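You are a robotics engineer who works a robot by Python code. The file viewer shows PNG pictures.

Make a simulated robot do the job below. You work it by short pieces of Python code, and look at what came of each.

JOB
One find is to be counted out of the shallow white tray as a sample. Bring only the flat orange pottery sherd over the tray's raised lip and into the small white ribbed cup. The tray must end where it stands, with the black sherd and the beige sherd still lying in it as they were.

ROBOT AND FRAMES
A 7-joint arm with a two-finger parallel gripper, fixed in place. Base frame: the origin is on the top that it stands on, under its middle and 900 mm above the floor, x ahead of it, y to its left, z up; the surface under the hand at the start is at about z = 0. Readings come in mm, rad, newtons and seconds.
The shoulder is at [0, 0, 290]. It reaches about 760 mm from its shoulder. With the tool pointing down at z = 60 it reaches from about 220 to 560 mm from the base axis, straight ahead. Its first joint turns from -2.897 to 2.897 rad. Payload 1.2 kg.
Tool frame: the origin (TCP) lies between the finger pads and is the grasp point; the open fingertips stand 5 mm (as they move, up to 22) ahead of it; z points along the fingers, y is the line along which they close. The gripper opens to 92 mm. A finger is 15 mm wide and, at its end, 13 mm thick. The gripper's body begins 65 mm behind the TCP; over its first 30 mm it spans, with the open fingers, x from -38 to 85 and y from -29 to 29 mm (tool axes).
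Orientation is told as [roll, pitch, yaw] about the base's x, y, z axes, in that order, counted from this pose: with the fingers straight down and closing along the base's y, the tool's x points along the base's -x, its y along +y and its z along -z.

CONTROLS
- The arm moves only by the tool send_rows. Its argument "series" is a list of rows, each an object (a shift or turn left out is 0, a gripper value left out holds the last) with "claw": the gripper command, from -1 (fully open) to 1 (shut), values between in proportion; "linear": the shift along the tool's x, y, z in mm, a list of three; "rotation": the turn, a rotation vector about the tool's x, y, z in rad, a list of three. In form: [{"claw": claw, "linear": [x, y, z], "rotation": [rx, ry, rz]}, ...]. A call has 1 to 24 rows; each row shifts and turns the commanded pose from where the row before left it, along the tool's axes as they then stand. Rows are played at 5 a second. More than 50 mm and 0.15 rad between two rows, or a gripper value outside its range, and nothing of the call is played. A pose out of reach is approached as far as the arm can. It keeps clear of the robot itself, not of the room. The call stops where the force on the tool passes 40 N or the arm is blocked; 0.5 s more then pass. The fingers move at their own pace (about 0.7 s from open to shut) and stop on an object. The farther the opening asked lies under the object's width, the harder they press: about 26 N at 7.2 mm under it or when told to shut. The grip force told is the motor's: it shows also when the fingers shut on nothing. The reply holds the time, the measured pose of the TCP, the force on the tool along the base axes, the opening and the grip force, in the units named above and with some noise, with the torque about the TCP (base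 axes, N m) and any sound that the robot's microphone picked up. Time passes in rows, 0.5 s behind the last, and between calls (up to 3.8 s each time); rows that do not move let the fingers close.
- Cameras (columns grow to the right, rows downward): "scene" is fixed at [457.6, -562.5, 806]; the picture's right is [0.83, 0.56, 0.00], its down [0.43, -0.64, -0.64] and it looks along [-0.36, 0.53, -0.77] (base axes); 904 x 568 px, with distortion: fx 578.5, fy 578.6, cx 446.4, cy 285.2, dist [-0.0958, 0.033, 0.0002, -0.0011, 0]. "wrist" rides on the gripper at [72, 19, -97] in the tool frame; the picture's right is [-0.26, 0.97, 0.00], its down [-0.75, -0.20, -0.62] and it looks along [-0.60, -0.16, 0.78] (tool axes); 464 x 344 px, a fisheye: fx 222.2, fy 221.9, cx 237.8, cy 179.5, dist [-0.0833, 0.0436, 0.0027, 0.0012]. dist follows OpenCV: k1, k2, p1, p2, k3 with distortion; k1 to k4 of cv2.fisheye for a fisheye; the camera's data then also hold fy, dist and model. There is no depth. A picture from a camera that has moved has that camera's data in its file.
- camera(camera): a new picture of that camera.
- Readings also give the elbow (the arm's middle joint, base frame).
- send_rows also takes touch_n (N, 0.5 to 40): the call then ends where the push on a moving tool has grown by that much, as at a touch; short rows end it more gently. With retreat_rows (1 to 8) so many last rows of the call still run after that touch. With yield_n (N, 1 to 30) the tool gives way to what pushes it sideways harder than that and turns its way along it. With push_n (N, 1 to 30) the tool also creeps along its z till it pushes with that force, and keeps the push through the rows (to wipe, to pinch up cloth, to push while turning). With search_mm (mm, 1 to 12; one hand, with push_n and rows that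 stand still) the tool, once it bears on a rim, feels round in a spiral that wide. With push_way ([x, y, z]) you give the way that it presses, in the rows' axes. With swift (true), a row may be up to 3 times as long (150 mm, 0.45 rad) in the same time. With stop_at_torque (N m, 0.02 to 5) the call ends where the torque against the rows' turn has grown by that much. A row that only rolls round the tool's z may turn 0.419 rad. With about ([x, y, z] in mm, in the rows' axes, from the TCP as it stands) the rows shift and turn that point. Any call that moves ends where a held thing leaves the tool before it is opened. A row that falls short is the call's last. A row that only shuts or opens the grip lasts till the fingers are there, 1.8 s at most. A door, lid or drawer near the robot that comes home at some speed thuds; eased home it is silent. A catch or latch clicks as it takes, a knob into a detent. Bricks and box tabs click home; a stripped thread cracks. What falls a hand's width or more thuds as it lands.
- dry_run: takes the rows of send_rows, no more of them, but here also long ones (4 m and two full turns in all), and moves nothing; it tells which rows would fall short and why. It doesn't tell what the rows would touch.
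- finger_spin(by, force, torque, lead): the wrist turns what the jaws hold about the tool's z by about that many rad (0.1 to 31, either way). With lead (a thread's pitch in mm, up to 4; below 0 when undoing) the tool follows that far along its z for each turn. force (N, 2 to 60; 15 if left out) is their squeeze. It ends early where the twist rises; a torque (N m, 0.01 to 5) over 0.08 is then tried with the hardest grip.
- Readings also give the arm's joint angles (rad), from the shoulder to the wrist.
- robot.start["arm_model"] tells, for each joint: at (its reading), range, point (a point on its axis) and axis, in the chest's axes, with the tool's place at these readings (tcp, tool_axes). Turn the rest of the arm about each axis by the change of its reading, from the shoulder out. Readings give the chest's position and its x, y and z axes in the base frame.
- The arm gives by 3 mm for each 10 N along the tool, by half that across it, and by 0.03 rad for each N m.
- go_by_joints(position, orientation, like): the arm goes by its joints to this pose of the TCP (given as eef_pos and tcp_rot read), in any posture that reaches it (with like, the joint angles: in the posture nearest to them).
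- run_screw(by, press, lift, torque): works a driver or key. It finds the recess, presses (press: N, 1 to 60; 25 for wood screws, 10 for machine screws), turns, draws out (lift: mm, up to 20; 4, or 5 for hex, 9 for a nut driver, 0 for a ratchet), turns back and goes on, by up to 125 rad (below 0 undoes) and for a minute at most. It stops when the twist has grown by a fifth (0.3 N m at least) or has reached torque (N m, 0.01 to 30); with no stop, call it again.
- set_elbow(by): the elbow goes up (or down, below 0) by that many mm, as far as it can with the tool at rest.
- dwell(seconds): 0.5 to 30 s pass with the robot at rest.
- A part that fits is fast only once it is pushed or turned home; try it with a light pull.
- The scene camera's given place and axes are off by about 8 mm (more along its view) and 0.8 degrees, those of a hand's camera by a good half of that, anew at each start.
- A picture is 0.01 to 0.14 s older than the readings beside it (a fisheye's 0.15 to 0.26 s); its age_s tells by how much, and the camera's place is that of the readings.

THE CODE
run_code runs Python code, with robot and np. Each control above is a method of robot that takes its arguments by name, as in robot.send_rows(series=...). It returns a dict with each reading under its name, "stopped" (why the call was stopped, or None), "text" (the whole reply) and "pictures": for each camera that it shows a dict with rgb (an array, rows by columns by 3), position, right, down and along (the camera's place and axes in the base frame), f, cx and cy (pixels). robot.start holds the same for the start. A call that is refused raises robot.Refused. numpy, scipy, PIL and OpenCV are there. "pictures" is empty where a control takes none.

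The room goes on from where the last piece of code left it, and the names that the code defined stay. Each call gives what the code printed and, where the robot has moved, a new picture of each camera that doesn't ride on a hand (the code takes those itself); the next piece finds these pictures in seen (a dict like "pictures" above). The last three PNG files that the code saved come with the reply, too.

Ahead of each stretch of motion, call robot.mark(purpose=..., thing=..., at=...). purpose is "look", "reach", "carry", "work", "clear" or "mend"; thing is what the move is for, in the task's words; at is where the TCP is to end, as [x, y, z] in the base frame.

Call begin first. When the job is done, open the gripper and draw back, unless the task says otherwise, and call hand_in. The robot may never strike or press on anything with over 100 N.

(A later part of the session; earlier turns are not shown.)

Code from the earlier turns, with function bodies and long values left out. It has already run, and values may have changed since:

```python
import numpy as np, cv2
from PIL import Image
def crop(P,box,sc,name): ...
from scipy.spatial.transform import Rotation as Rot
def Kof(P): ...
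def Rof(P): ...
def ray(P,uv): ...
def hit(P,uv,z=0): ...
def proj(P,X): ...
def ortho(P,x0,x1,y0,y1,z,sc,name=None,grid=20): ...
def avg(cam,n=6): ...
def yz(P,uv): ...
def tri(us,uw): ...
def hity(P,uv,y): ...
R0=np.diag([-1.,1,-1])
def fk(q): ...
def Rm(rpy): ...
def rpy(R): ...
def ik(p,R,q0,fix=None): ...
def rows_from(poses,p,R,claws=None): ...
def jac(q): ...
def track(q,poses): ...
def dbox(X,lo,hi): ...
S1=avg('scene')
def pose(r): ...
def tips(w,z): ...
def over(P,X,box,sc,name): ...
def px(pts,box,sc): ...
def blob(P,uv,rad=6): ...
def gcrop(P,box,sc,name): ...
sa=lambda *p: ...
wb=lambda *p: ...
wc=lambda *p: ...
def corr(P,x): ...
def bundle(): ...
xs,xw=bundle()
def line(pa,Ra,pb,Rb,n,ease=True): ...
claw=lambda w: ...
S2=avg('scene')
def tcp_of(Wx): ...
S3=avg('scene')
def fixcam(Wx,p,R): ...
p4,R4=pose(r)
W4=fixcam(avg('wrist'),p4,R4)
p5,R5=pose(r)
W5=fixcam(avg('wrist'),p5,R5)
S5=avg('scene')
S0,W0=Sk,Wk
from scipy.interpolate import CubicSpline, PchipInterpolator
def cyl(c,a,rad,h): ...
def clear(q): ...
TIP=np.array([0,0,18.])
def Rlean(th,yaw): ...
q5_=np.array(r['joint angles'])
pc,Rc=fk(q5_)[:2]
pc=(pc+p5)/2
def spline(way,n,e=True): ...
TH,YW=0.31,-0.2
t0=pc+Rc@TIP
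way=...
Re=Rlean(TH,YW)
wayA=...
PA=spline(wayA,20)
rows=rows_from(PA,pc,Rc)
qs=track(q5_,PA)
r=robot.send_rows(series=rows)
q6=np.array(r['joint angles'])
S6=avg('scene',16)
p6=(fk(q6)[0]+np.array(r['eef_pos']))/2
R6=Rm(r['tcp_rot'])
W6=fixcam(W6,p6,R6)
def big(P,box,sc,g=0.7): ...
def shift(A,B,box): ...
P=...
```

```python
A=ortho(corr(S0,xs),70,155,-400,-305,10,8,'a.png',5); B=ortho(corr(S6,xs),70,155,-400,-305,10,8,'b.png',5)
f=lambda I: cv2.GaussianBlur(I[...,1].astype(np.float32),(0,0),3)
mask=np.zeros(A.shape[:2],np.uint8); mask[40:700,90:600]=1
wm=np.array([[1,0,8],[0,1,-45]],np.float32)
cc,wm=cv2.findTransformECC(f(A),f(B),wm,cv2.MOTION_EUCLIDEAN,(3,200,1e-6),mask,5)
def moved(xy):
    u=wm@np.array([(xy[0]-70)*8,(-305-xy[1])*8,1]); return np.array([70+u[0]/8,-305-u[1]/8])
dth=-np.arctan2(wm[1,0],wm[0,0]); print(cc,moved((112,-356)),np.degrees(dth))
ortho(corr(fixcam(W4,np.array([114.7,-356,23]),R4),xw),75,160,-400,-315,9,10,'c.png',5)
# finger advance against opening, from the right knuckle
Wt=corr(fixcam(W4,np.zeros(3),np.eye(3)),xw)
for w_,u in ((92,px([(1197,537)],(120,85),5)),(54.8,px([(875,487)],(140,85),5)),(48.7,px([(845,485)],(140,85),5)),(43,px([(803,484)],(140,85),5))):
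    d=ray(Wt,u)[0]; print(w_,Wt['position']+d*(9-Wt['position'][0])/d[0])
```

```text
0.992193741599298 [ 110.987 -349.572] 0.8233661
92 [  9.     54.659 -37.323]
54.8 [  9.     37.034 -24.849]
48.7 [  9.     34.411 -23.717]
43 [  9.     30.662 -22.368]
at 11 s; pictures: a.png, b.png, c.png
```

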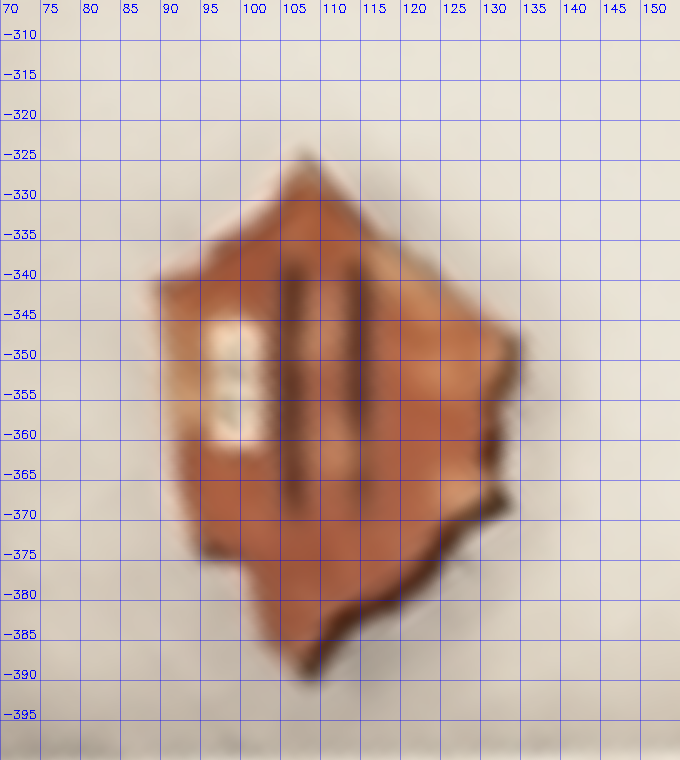

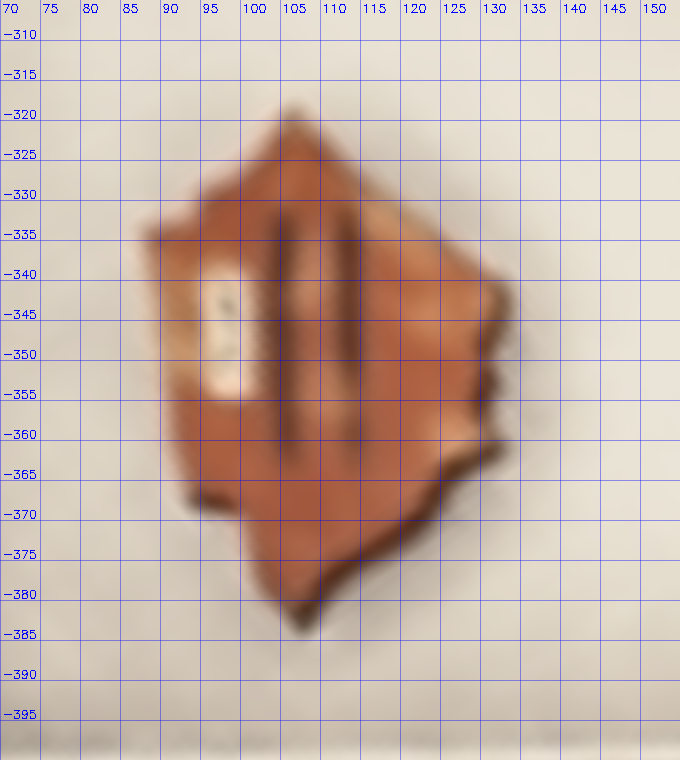

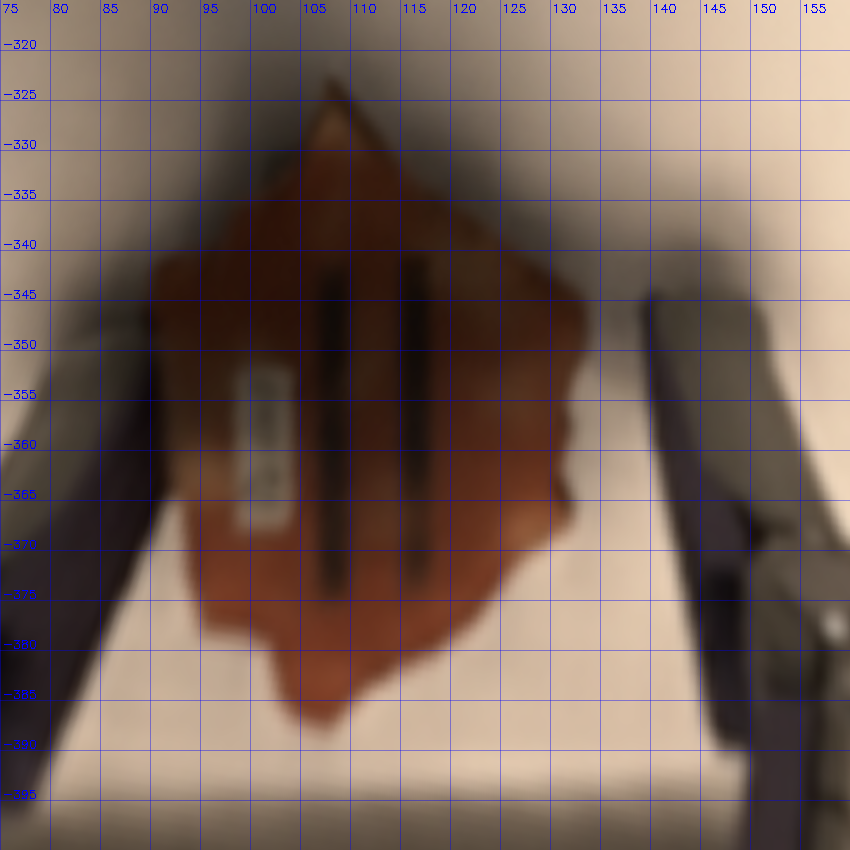

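```python
TIP=np.array([0,0,20.])
g=moved((112.4,-363.3)); print(g)
t6=p6+R6@TIP
way=[[*t6,0.052,-1.234],[128,-334,66,.012,-1.4],[g[0]+1.5,g[1]+2,32,0,-1.449],[g[0],g[1],14,0,-1.449]]
P=spline(way,9); rows=rows_from(P,p6,R6,[claw(50)]*9)
robot.mark(purpose='mend',thing='orange pottery sherd',at=[g[0],g[1],24])
r=robot.send_rows(series=rows); print(r['text']); pcmd,Rcmd=P[-1]
def est(r):
    a,b=fk(np.array(r['joint angles']))[:2]; return (a+np.array(r['eef_pos']))/2,Rm((rpy(b)+np.array(r['tcp_rot']))/2)
def still(n=6):
    rs=[robot.camera(camera='wrist') for _ in range(n)]; return rs
p7,R7=est(r); W7=avg('wrist'); print(p7,tcp_of(W7)[0],pcmd); W7=fixcam(W7,p7,R7)
def toolview(Wx,z,w,name,zt=None):
    Wt=corr(fixcam(Wx,np.zeros(3),Rm([0,0,-np.pi/2])),xw)
    im=ortho(Wt,-50,50,-50,50,-z,9,name,5); im=np.array(Image.open(name)); im=(255*(im/255.)**.6).astype(np.uint8)
    for s_ in (-1,1): cv2.rectangle(im,(int((50+s_*w/2)*9),int(42.5*9)),(int((50+s_*(w/2+13))*9),int(57.5*9)),(0,255,0),1)
    Image.fromarray(im).save(name)
toolview(W7,p7[2]-9,r['opening'],'a.png')
```

```text
[ 111.492 -356.866]
t: 12.9
eef_pos: [110.7, -358.9, 33.9]
tcp_rot: [-0.003, -0.002, -1.447]
contact_force: [0.0, 0.7, 0.2]
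torque: [0.03, 0.01, 0.01]
opening: 50.4
grip_force: 0.0
joint angles: [1.782, 1.028, 0.82, 1.847, 0.731, 0.344, -0.122]
elbow: [-34.7, -256.9, 420.8]
joints allow a turn about the tool's z of: [3.316, -3.142]
chest position: [0.2, 0.3, 289.2]
chest axes: [[1.0, 0.0, 0.0], [0.0, 1.0, 0.0], [0.0, 0.0, 1.0]]
[ 110.449 -358.677   33.849] [ 110.761 -358.877   34.571] [ 111.492 -356.866   34.   ]
at 13 s; pictures: scene, a.png
```

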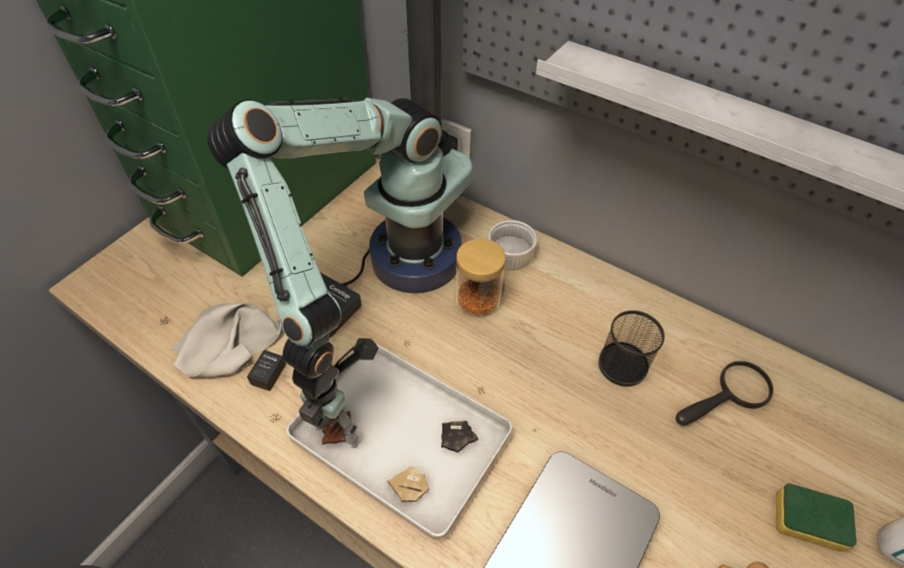

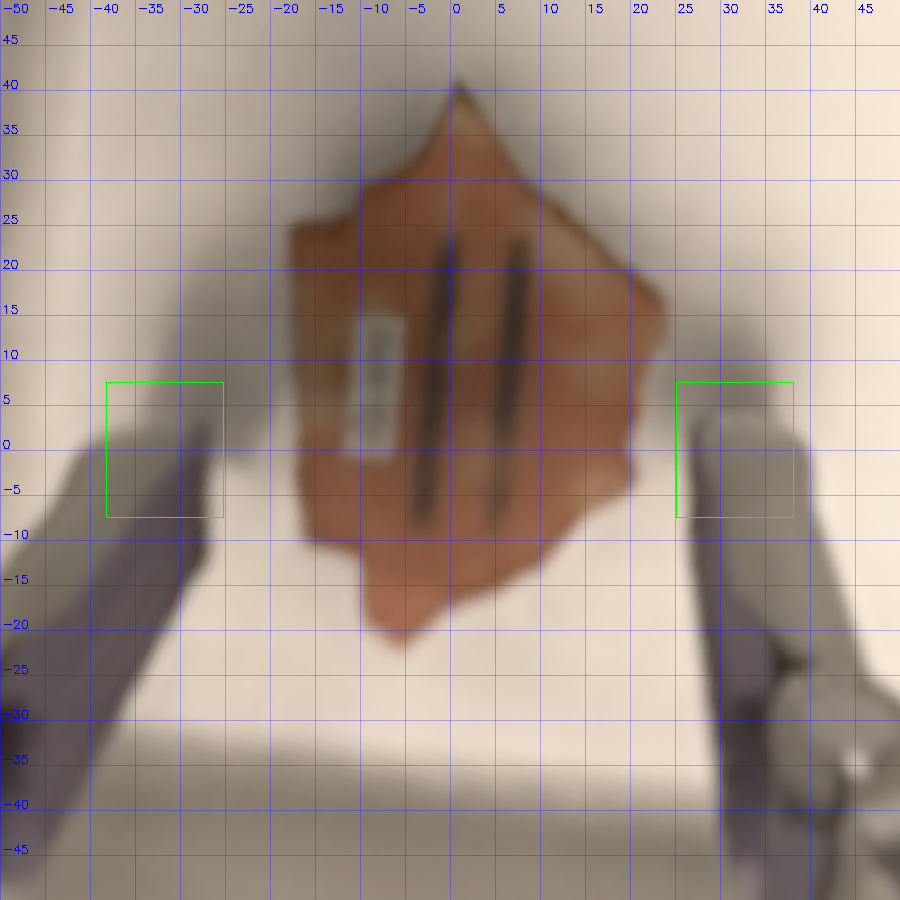

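```python
rows=[{'linear':[.4,1.5,3],'rotation':[.004,0,0],'claw':claw(46.5)},{'linear':[0,0,3]},{'linear':[0,0,2]},{'linear':[0,0,1.2]}]+[{'linear':[0,0,.7]}]*7
robot.mark(purpose='mend',thing='orange pottery sherd',at=[112,-358,23.5])
r=robot.send_rows(series=rows,touch_n=3.0); print(r['text'])
p8,R8=est(r); W8=fixcam(avg('wrist'),p8,R8); print(p8,rpy(R8))
toolview(W8,p8[2]-9,r['opening'],'a.png')
```

```text
t: 15.7
eef_pos: [112.2, -356.0, 23.1]
tcp_rot: [-0.001, -0.002, -1.447]
contact_force: [0.2, 0.7, 0.6]
torque: [0.02, -0.01, 0.04]
opening: 46.3
grip_force: 0.0
joint angles: [1.768, 1.054, 0.806, 1.843, 0.724, 0.319, -0.115]
elbow: [-29.8, -261.6, 414.9]
joints allow a turn about the tool's z of: [3.316, -3.142]
chest position: [0.2, 0.3, 289.2]
chest axes: [[1.0, 0.0, 0.0], [0.0, 1.0, 0.0], [0.0, 0.0, 1.0]]
stopped in row 11: the force on the tool changed by as much as was asked; the commanded pose now lies on the row's line, as far along as the tool got
[ 112.478 -356.403   23.301] [-0.002 -0.001 -1.448]
at 16 s; pictures: scene, a.png
```

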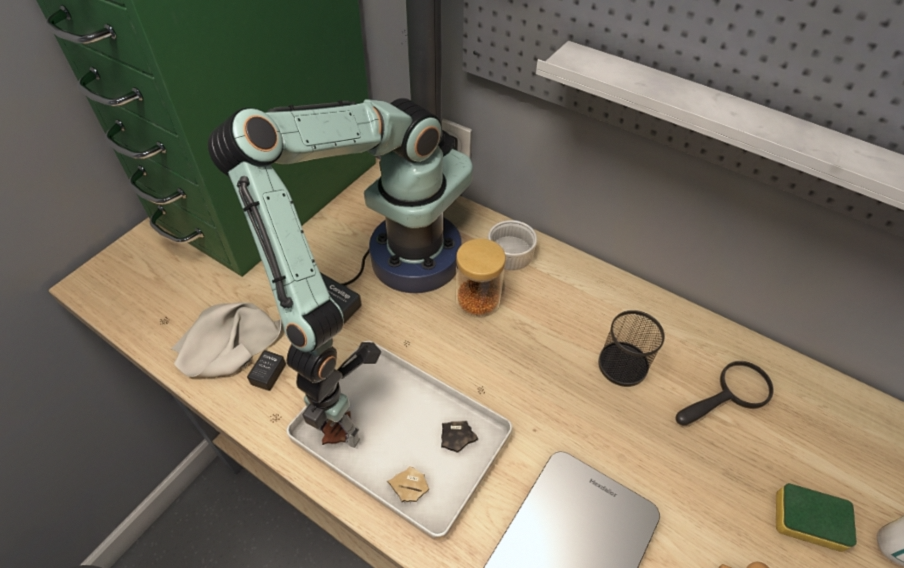

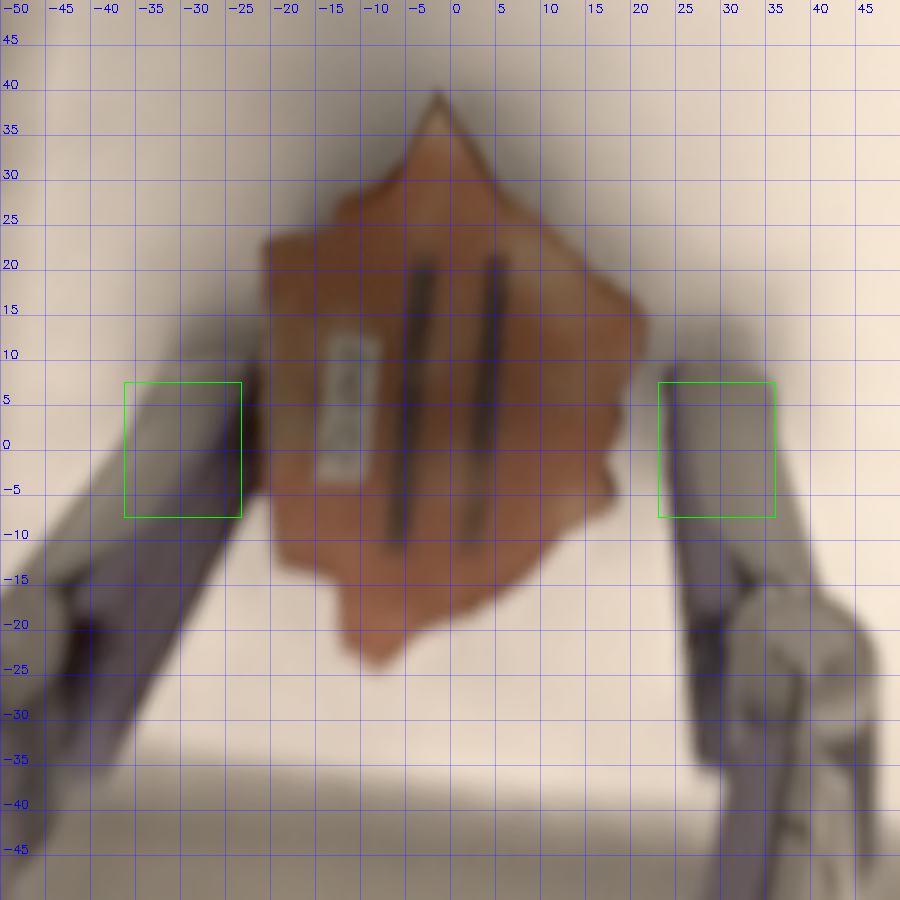

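```python
robot.mark(purpose='mend',thing='orange pottery sherd',at=p8.round(1).tolist())
r=robot.send_rows(series=[{'claw':claw(42.5)},{'claw':claw(39)},{'claw':claw(35)},{},{}]); print(r['text'])
p9,R9=est(r); W9=fixcam(avg('wrist'),p9,R9); print(p9,rpy(R9)); S9=avg('scene')
toolview(W9,p9[2]-9,r['opening'],'a.png')
print(shift(S0,S9,(435,415,482,457)),shift(S0,S9,(382,462,433,506)))
Image.fromarray(np.hstack([big(W8,(175,100,310,215),6,.5),big(W9,(175,100,310,215),6,.5)])).save('c.png')
```

```text
t: 17.1
eef_pos: [112.7, -356.6, 25.1]
tcp_rot: [0.0, 0.0, -1.455]
contact_force: [1.3, 0.1, 4.6]
mean force: [0.24, 0.08, 2.48]
torque: [0.0, 0.01, -0.02]
opening: 41.8
grip_force: 15.6
joint angles: [1.772, 1.051, 0.808, 1.848, 0.723, 0.319, -0.108]
elbow: [-31.9, -262.3, 418.7]
joints allow a turn about the tool's z of: [3.316, -3.142]
chest position: [0.2, 0.3, 289.2]
chest axes: [[1.0, 0.0, 0.0], [0.0, 1.0, 0.0], [0.0, 0.0, 1.0]]
[ 112.399 -356.35    24.694] [-0.001  0.    -1.455]
[0.945 0.047] [1.165 0.084]
at 17 s; pictures: scene, a.png, c.png
```

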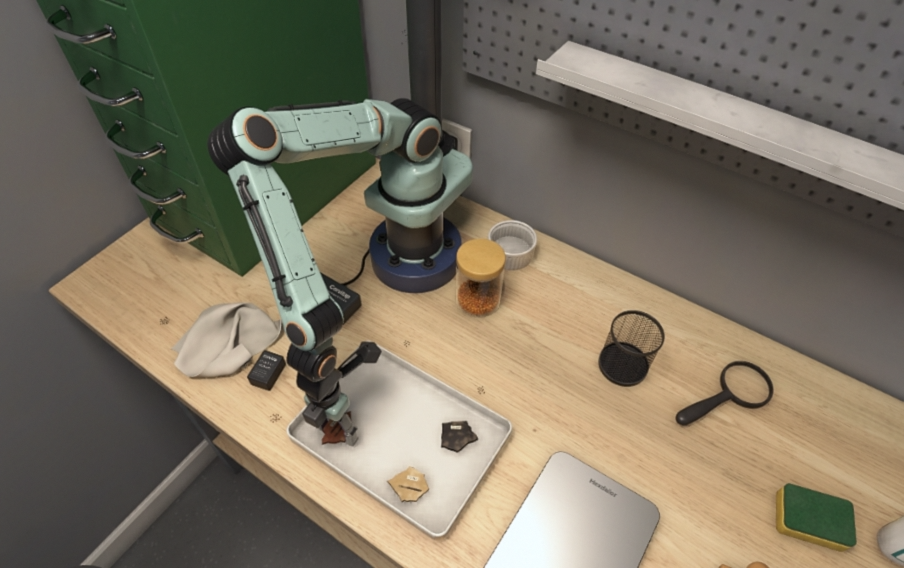

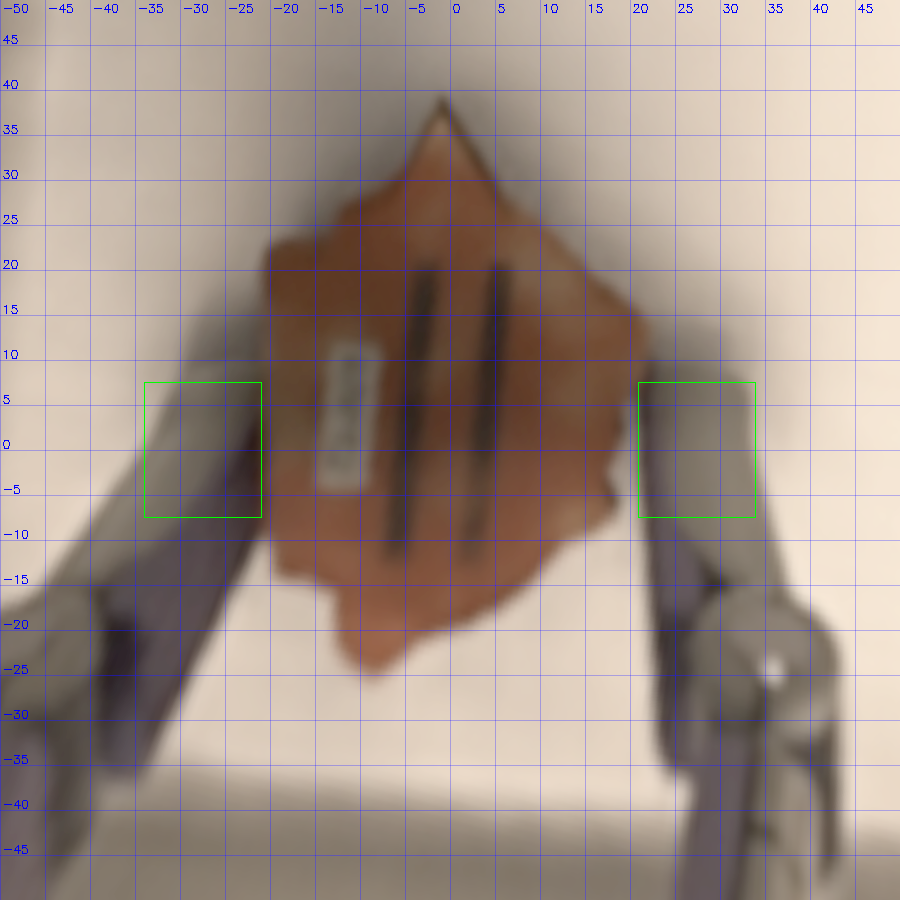

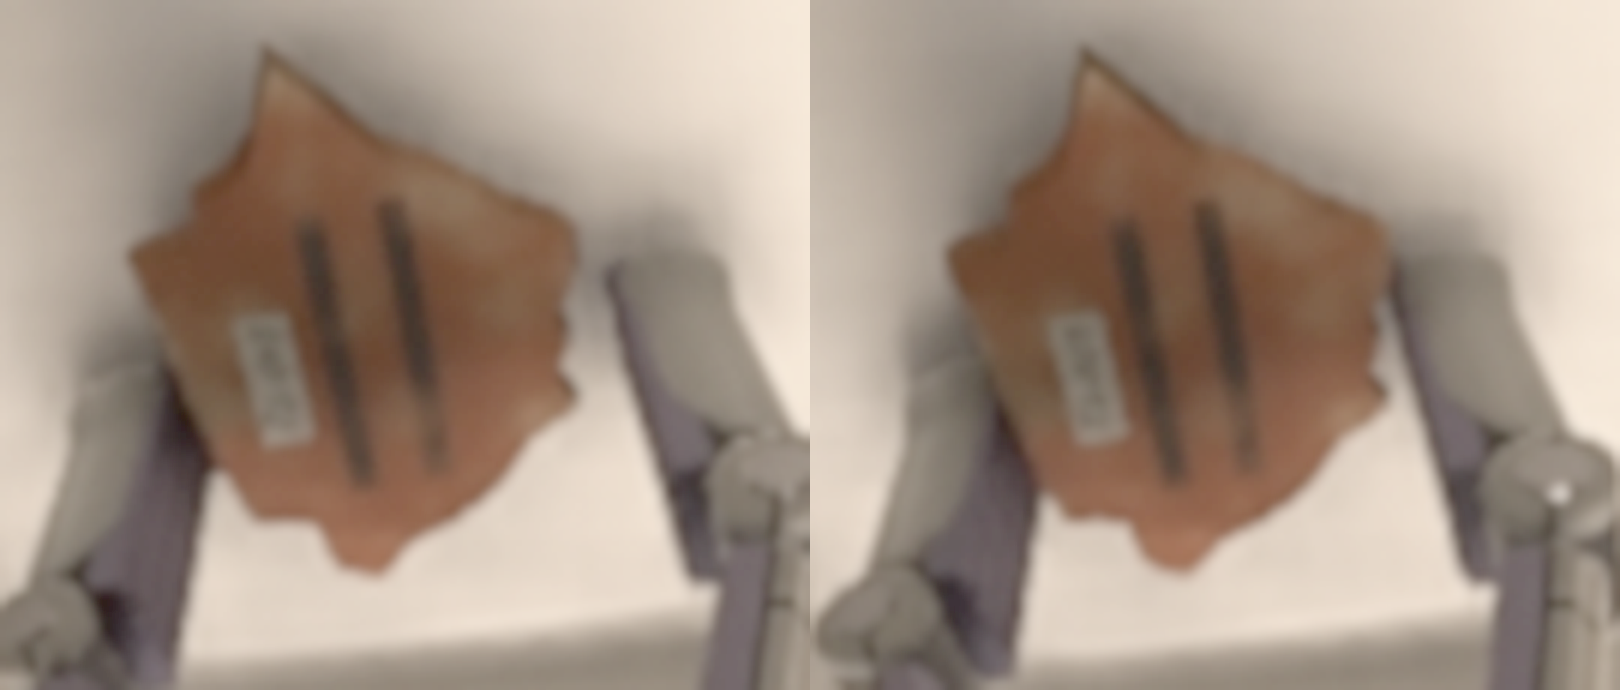

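```python
robot.mark(purpose='carry',thing='orange pottery sherd',at=(p9+[0,0,10]).round(1).tolist())
r=robot.send_rows(series=[{'linear':[0,0,-z]} for z in (1,2,3,3,2.5)]); print(r['text'])
p10,R10=est(r); W10=fixcam(avg('wrist'),p10,R10); print(p10,rpy(R10)); S10=avg('scene')
Image.fromarray(np.hstack([big(W9,(175,100,310,215),6,.5),big(W10,(175,100,310,215),6,.5)])).save('a.png')
Image.fromarray(np.hstack([big(P,(305,395,370,455),11) for P in (S9,S10)])).save('b.png')
```

```text
t: 18.4
eef_pos: [112.7, -355.8, 35.1]
tcp_rot: [0.0, -0.001, -1.455]
contact_force: [0.8, 0.5, 0.2]
torque: [0.0, -0.01, 0.01]
opening: 41.8
grip_force: 15.3
joint angles: [1.78, 1.019, 0.819, 1.862, 0.721, 0.34, -0.101]
elbow: [-32.0, -255.9, 427.5]
joints allow a turn about the tool's z of: [3.316, -3.142]
chest position: [0.2, 0.3, 289.2]
chest axes: [[1.0, 0.0, 0.0], [0.0, 1.0, 0.0], [0.0, 0.0, 1.0]]
[ 112.36  -355.677   35.03 ] [-0.    -0.001 -1.455]
at 18 s; pictures: scene, a.png, b.png
```

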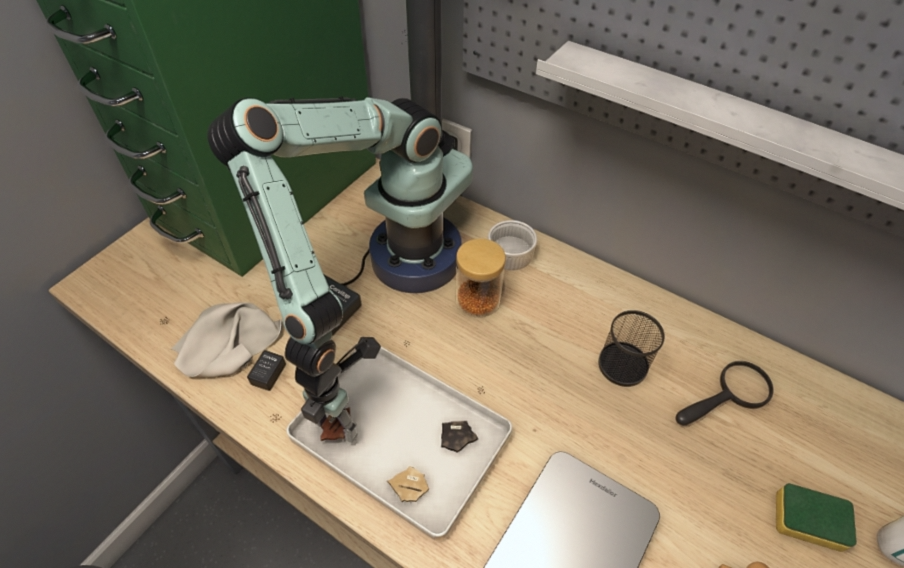

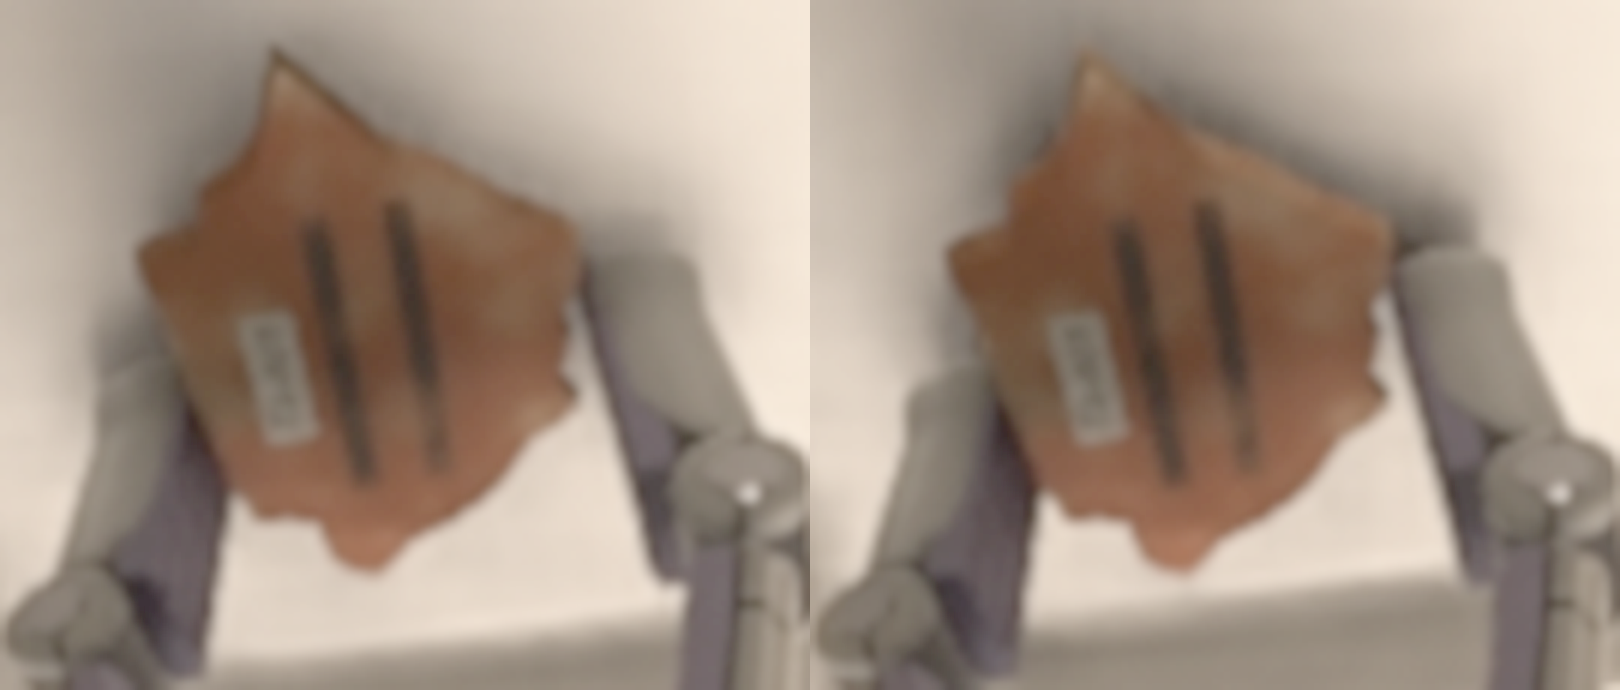

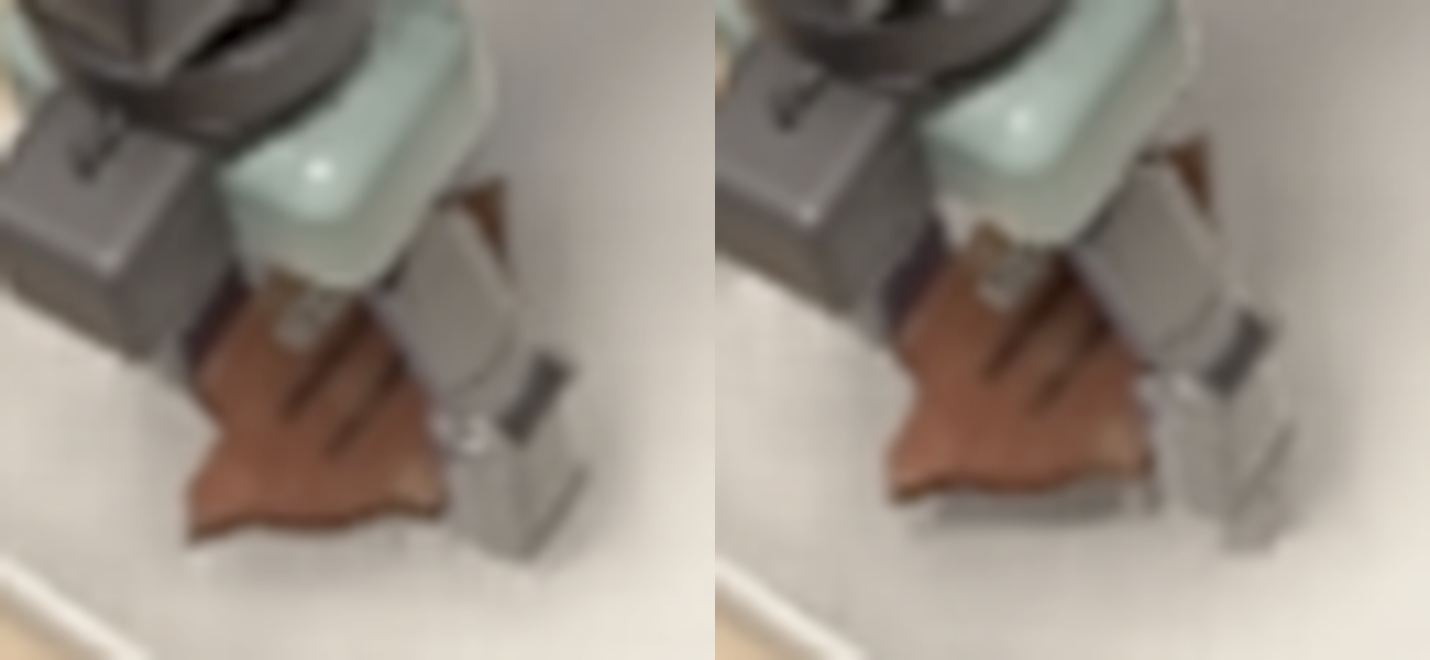

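```python
print('slip px',shift(W9,W10,(208,130,258,185)))
q10=np.array(r['joint angles']); t0=p10+R10@TIP
wayA=[[*t0,0,-1.455],[t0[0]+6,t0[1]+14,42,0,-1.43],[140,-295,58,.03,-1.3],[188,-215,66,.1,-1.08],[248,-115,70,.18,-.8],[260,10,72,.26,-.46]]
PA=spline(wayA,24); rows=rows_from(PA,p10,R10)
print(max(np.linalg.norm(x['linear']) for x in rows),max(np.linalg.norm(x['rotation']) for x in rows))
qs=track(q10,PA); cl={k:min(clear(q)[k] for q in qs) for k in clear(q10)}; print(qs[-1],cl)
dr=robot.dry_run(series=rows)['text']; print(dr)
assert min(cl.values())>30 and 'every row' in dr
robot.mark(purpose='carry',thing='orange pottery sherd',at=PA[-1][0].round(1).tolist())
r=robot.send_rows(series=rows); print(r['text']); print(PA[-1][0],rpy(PA[-1][1]))
q11=np.array(r['joint angles']); p11,R11=est(r); print(p11,clear(q11))
W11=fixcam(avg('wrist'),p11,R11); crop(W11,(0,0,464,344),3,'a.png')
print('slip px',shift(W9,W11,(208,130,258,185)))
```

```text
slip px [-0.016 -0.079]
26.26242663091204 0.06959861191932729
[0.843 0.968 1.2   2.17  0.875 0.559 0.226] {'fore': 67, 'joints': 75, 'wall': 145, 'jar': 46, 'pen': 49, 'cup': 87}
every row is in reach
t: 23.5
eef_pos: [264.7, 8.6, 91.3]
tcp_rot: [0.003, 0.267, -0.46]
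contact_force: [0.1, 0.0, 0.5]
torque: [0.0, -0.02, 0.01]
opening: 41.8
grip_force: 16.0
joint angles: [0.845, 0.963, 1.196, 2.169, 0.869, 0.567, 0.223]
elbow: [186.3, -165.6, 442.0]
joints allow a turn about the tool's z of: [2.793, -3.316]
chest position: [0.2, 0.3, 289.2]
chest axes: [[1.0, 0.0, 0.0], [0.0, 1.0, 0.0], [0.0, 0.0, 1.0]]
[264.607   7.717  91.328] [-0.    0.26 -0.46]
[264.311   7.804  91.696] {'fore': 68, 'joints': 75, 'wall': 146, 'jar': 52, 'pen': 49, 'cup': 88}
Traceback (most recent call last):
  File "code25", line 14, in <module>
    print('slip px',shift(W9,W11,(208,130,258,185)))
                    ~~~~~^^^^^^^^^^^^^^^^^^^^^^^^^^
  File "code19", line 11, in shift
    return cv2.findTransformECC(a,b,np.eye(2,3,dtype=np.float32),cv2.MOTION_TRANSLATION)[1][:,2]
           ~~~~~~~~~~~~~~~~~~~~^^^^^^^^^^^^^^^^^^^^^^^^^^^^^^^^^^^^^^^^^^^^^^^^^^^^^^^^^
cv2.error: OpenCV(4.12.0) /io/opencv/modules/video/src/ecc.cpp:574: error: (-7:Iterations do not converge) NaN encountered. in function 'findTransformECC'
at 23 s; pictures: scene, a.png
```

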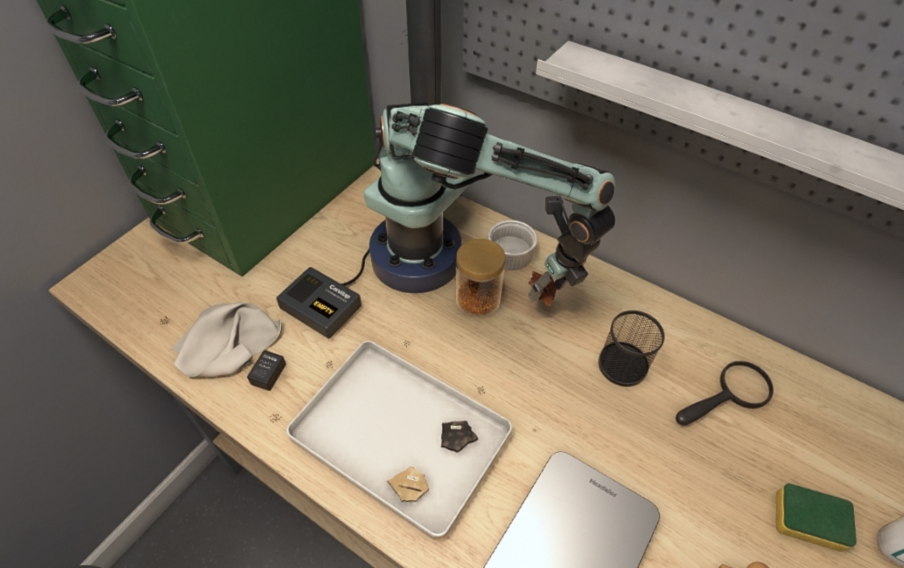

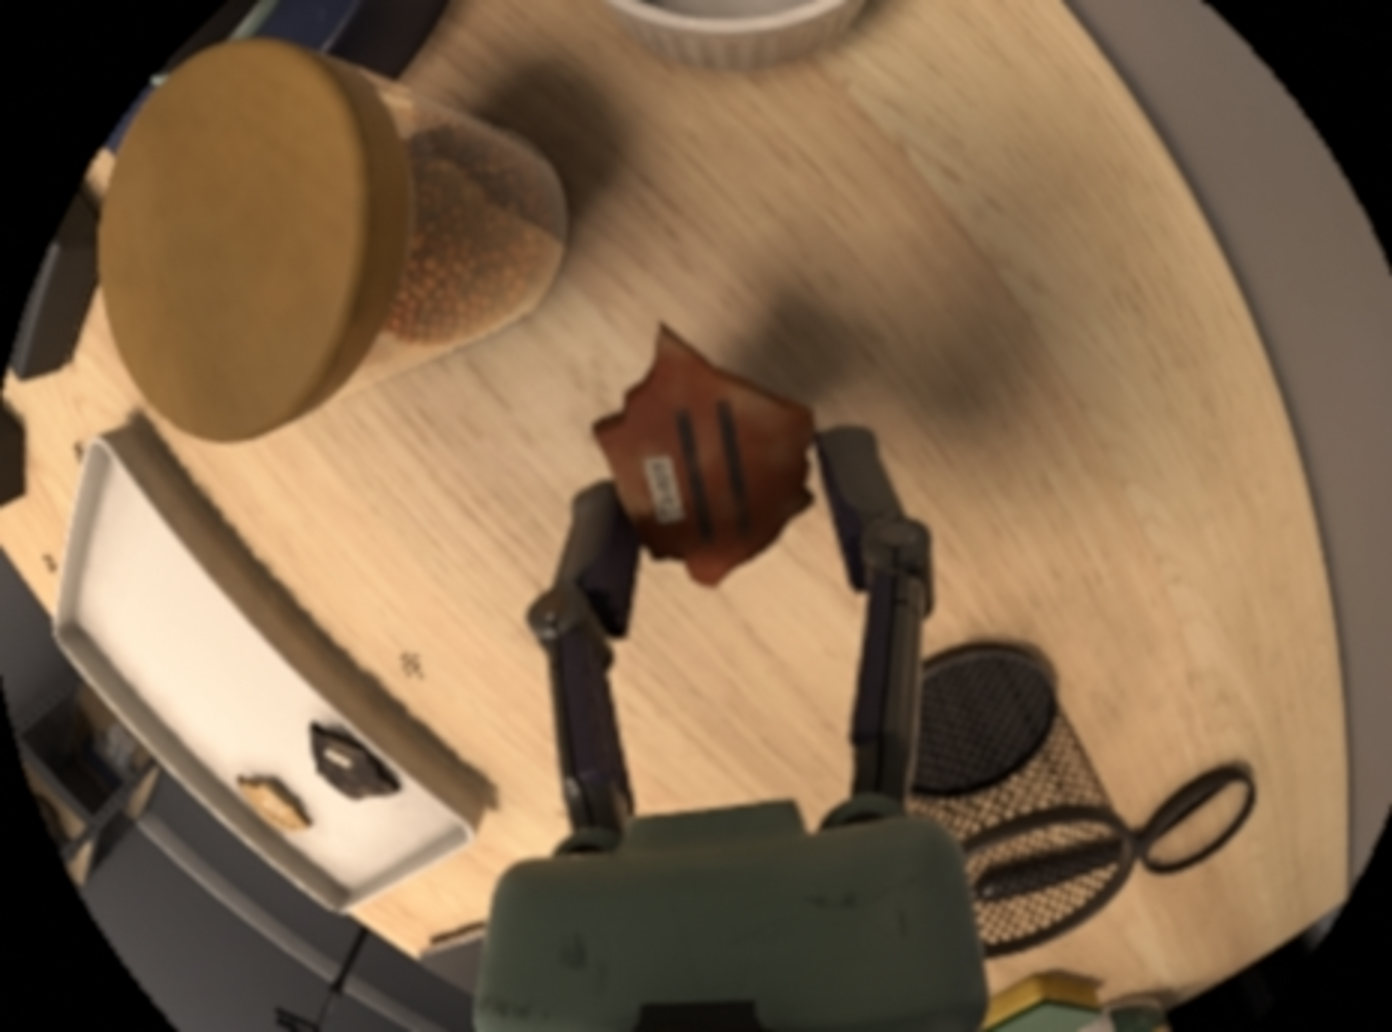

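```python
def circ(c,rad,z,n=48):
    t=np.linspace(0,2*np.pi,n,endpoint=False); return np.c_[c[0]+rad*np.cos(t),c[1]+rad*np.sin(t),np.full(n,z)]
over(corr(W11,xw),np.r_[circ((141,109),42.5,44),circ((141,109),41,0),circ((147,-15),40,108)],(20,0,320,160),4,'a.png')
TH,YW=0.32,-0.25
t0=p11+R11@TIP
wayB=[[*t0,.263,-.46],[225,72,66,.30,-.33],[185,98,63,.315,-.27],[147,107.5,62,TH,YW]]
PB=spline(wayB,12); rowsB=rows_from(PB,p11,R11)
Re=Rlean(TH,YW); PD=[(np.array([146,108,z])-Re@TIP,Re) for z in (50,35,17)]
for (p,R),q in zip(PB+PD,track(q11,PB+PD)): print((p+R@TIP).round(),q.round(2),clear(q))
print(robot.dry_run(series=rows_from(PB+PD,p11,R11))['text'])
S11=avg('scene'); pts=fk(q11)[2]
over(corr(S11,xs),np.r_[np.linspace(pts[3],pts[4],8),cyl(pts[4],fk(q11)[3][4],34,40)[[*range(24),*range(96,120)]]],(400,90,640,320),4,'b.png')
```

```text
[258.  13.  72.] [0.83 0.97 1.2  2.17 0.87 0.56 0.23] {'fore': 65, 'joints': 73, 'wall': 143, 'jar': 52, 'pen': 49, 'cup': 85}
[255.  22.  71.] [0.81 0.97 1.21 2.18 0.87 0.56 0.25] {'fore': 59, 'joints': 67, 'wall': 134, 'jar': 52, 'pen': 50, 'cup': 77}
[248.  37.  70.] [0.77 0.98 1.22 2.2  0.87 0.55 0.28] {'fore': 50, 'joints': 56, 'wall': 120, 'jar': 49, 'pen': 56, 'cup': 64}
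[239.  53.  68.] [0.72 1.   1.23 2.22 0.87 0.54 0.32] {'fore': 41, 'joints': 43, 'wall': 104, 'jar': 46, 'pen': 66, 'cup': 50}
[229.  68.  66.] [0.68 1.01 1.24 2.25 0.87 0.53 0.36] {'fore': 34, 'joints': 35, 'wall': 88, 'jar': 45, 'pen': 81, 'cup': 37}
[215.  81.  65.] [0.64 1.02 1.26 2.29 0.86 0.51 0.41] {'fore': 29, 'joints': 31, 'wall': 72, 'jar': 42, 'pen': 95, 'cup': 30}
[199.  92.  64.] [0.61 1.03 1.28 2.33 0.86 0.48 0.46] {'fore': 26, 'joints': 30, 'wall': 59, 'jar': 39, 'pen': 111, 'cup': 29}
[182.  99.  63.] [0.59 1.04 1.3  2.39 0.85 0.45 0.52] {'fore': 23, 'joints': 31, 'wall': 49, 'jar': 37, 'pen': 129, 'cup': 20}
[167. 103.  62.] [0.57 1.05 1.31 2.44 0.84 0.43 0.58] {'fore': 22, 'joints': 32, 'wall': 43, 'jar': 37, 'pen': 144, 'cup': 14}
[156. 106.  62.] [0.56 1.05 1.33 2.48 0.83 0.41 0.62] {'fore': 21, 'joints': 33, 'wall': 39, 'jar': 37, 'pen': 155, 'cup': 7}
[149. 107.  62.] [0.56 1.05 1.33 2.5  0.83 0.39 0.65] {'fore': 21, 'joints': 34, 'wall': 38, 'jar': 38, 'pen': 162, 'cup': 7}
[147. 108.  62.] [0.55 1.05 1.34 2.51 0.82 0.39 0.66] {'fore': 20, 'joints': 34, 'wall': 37, 'jar': 38, 'pen': 164, 'cup': 7}
[146. 108.  50.] [0.53 1.09 1.29 2.5  0.83 0.34 0.65] {'fore': 29, 'joints': 47, 'wall': 37, 'jar': 39, 'pen': 164, 'cup': 0}
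[146. 108.  35.] [0.5  1.13 1.24 2.49 0.84 0.28 0.63] {'fore': 41, 'joints': 64, 'wall': 37, 'jar': 38, 'pen': 164, 'cup': 0}
[146. 108.  17.] [0.47 1.19 1.18 2.47 0.85 0.22 0.6 ] {'fore': 55, 'joints': 81, 'wall': 37, 'jar': 38, 'pen': 164, 'cup': 0}
every row is in reach
at 23 s; pictures: scene, a.png, b.png
```

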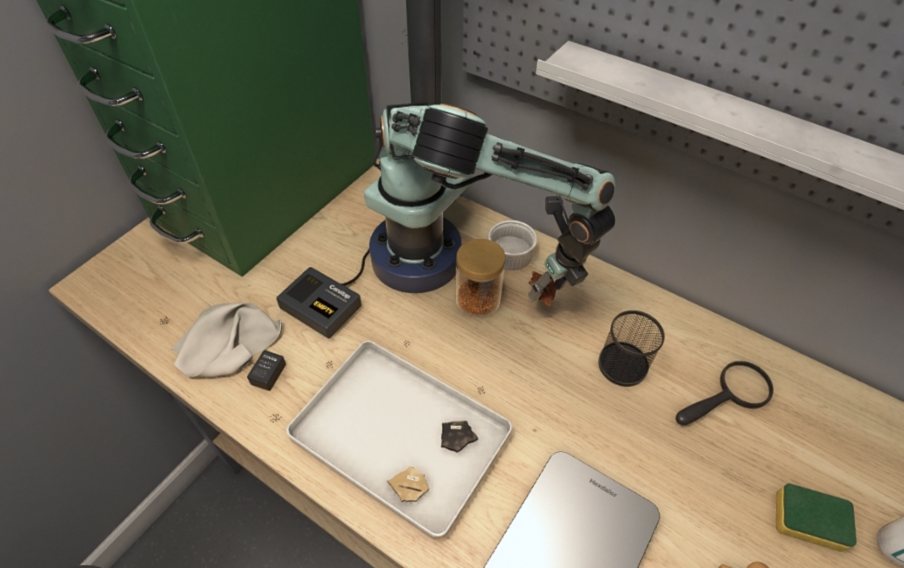

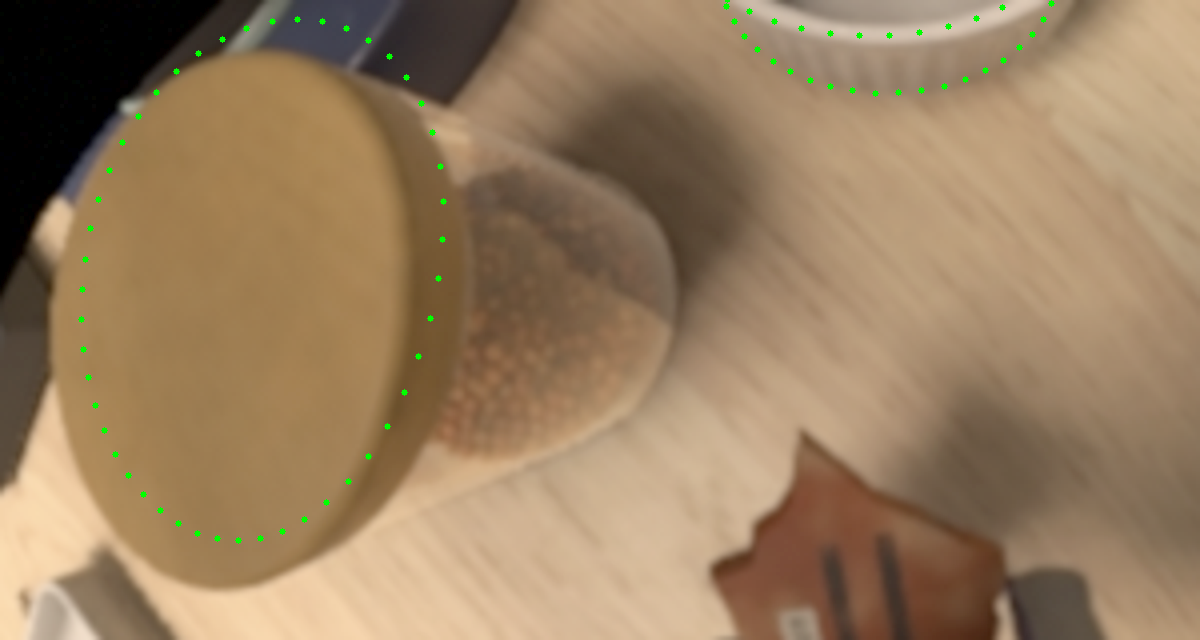

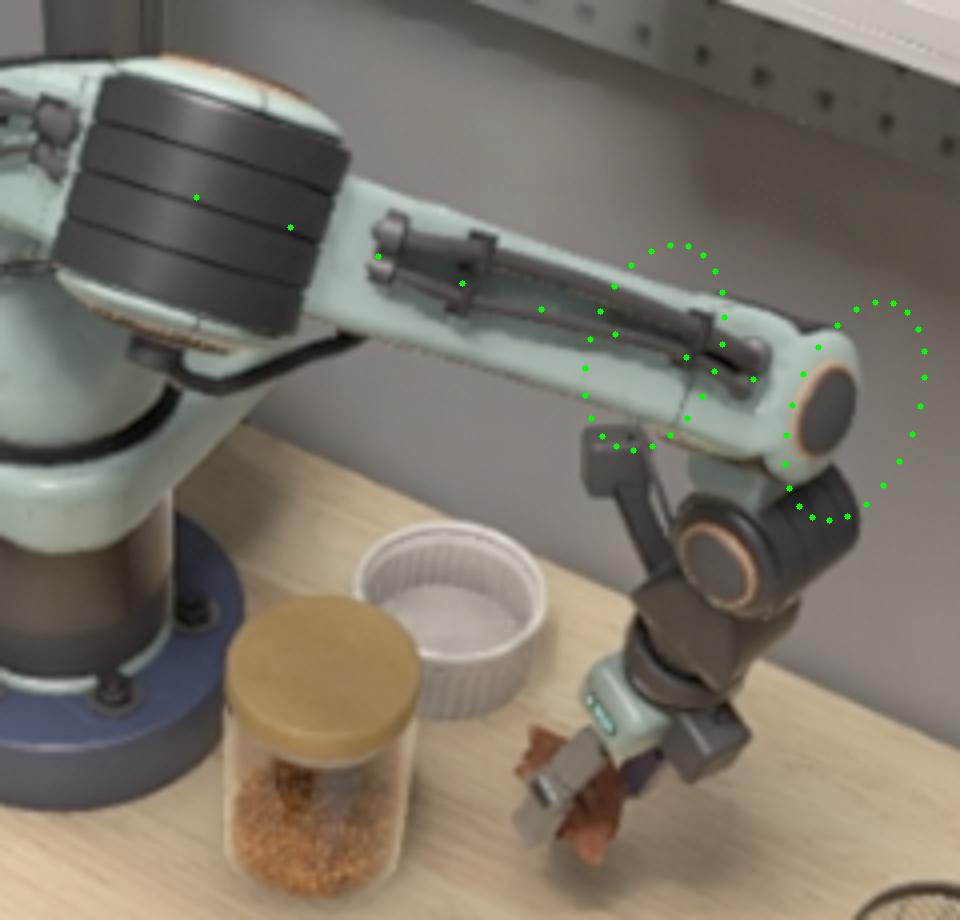

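```python
robot.mark(purpose='carry',thing='orange pottery sherd',at=PB[-1][0].round(1).tolist())
r=robot.send_rows(series=rowsB); print(r['text']); print(PB[-1][0],rpy(PB[-1][1]))
q12=np.array(r['joint angles']); p12,R12=est(r); print(p12,p12+R12@TIP,clear(q12))
W12=avg('wrist',10); print(tcp_of(W12)[0]); W12=fixcam(W12,p12,R12); S12=avg('scene')
over(corr(W12,xw),np.r_[circ((141,109),42.5,44)],(130,50,340,240),6,'a.png')
over(corr(S12,xs),tips(41.8+24,20)@R12.T+p12,(460,150,590,290),8,'b.png')
```

```text
t: 26.2
eef_pos: [154.3, 104.4, 78.3]
tcp_rot: [0.001, 0.32, -0.247]
contact_force: [-0.5, -0.3, 0.7]
torque: [-0.02, 0.03, 0.04]
opening: 41.8
grip_force: 15.6
joint angles: [0.559, 1.061, 1.333, 2.506, 0.831, 0.386, 0.644]
elbow: [232.3, -110.4, 425.3]
joints allow a turn about the tool's z of: [2.269, -3.665]
chest position: [0.2, 0.3, 289.2]
chest axes: [[1.0, 0.0, 0.0], [0.0, 1.0, 0.0], [0.0, 0.0, 1.0]]
[153.096 105.943  80.985] [-0.    0.32 -0.25]
[153.93  104.483  78.858] [147.821 106.053  59.878] {'fore': 23, 'joints': 36, 'wall': 39, 'jar': 37, 'pen': 162, 'cup': 5}
[153.301 105.886  79.795]
at 26 s; pictures: scene, a.png, b.png
```

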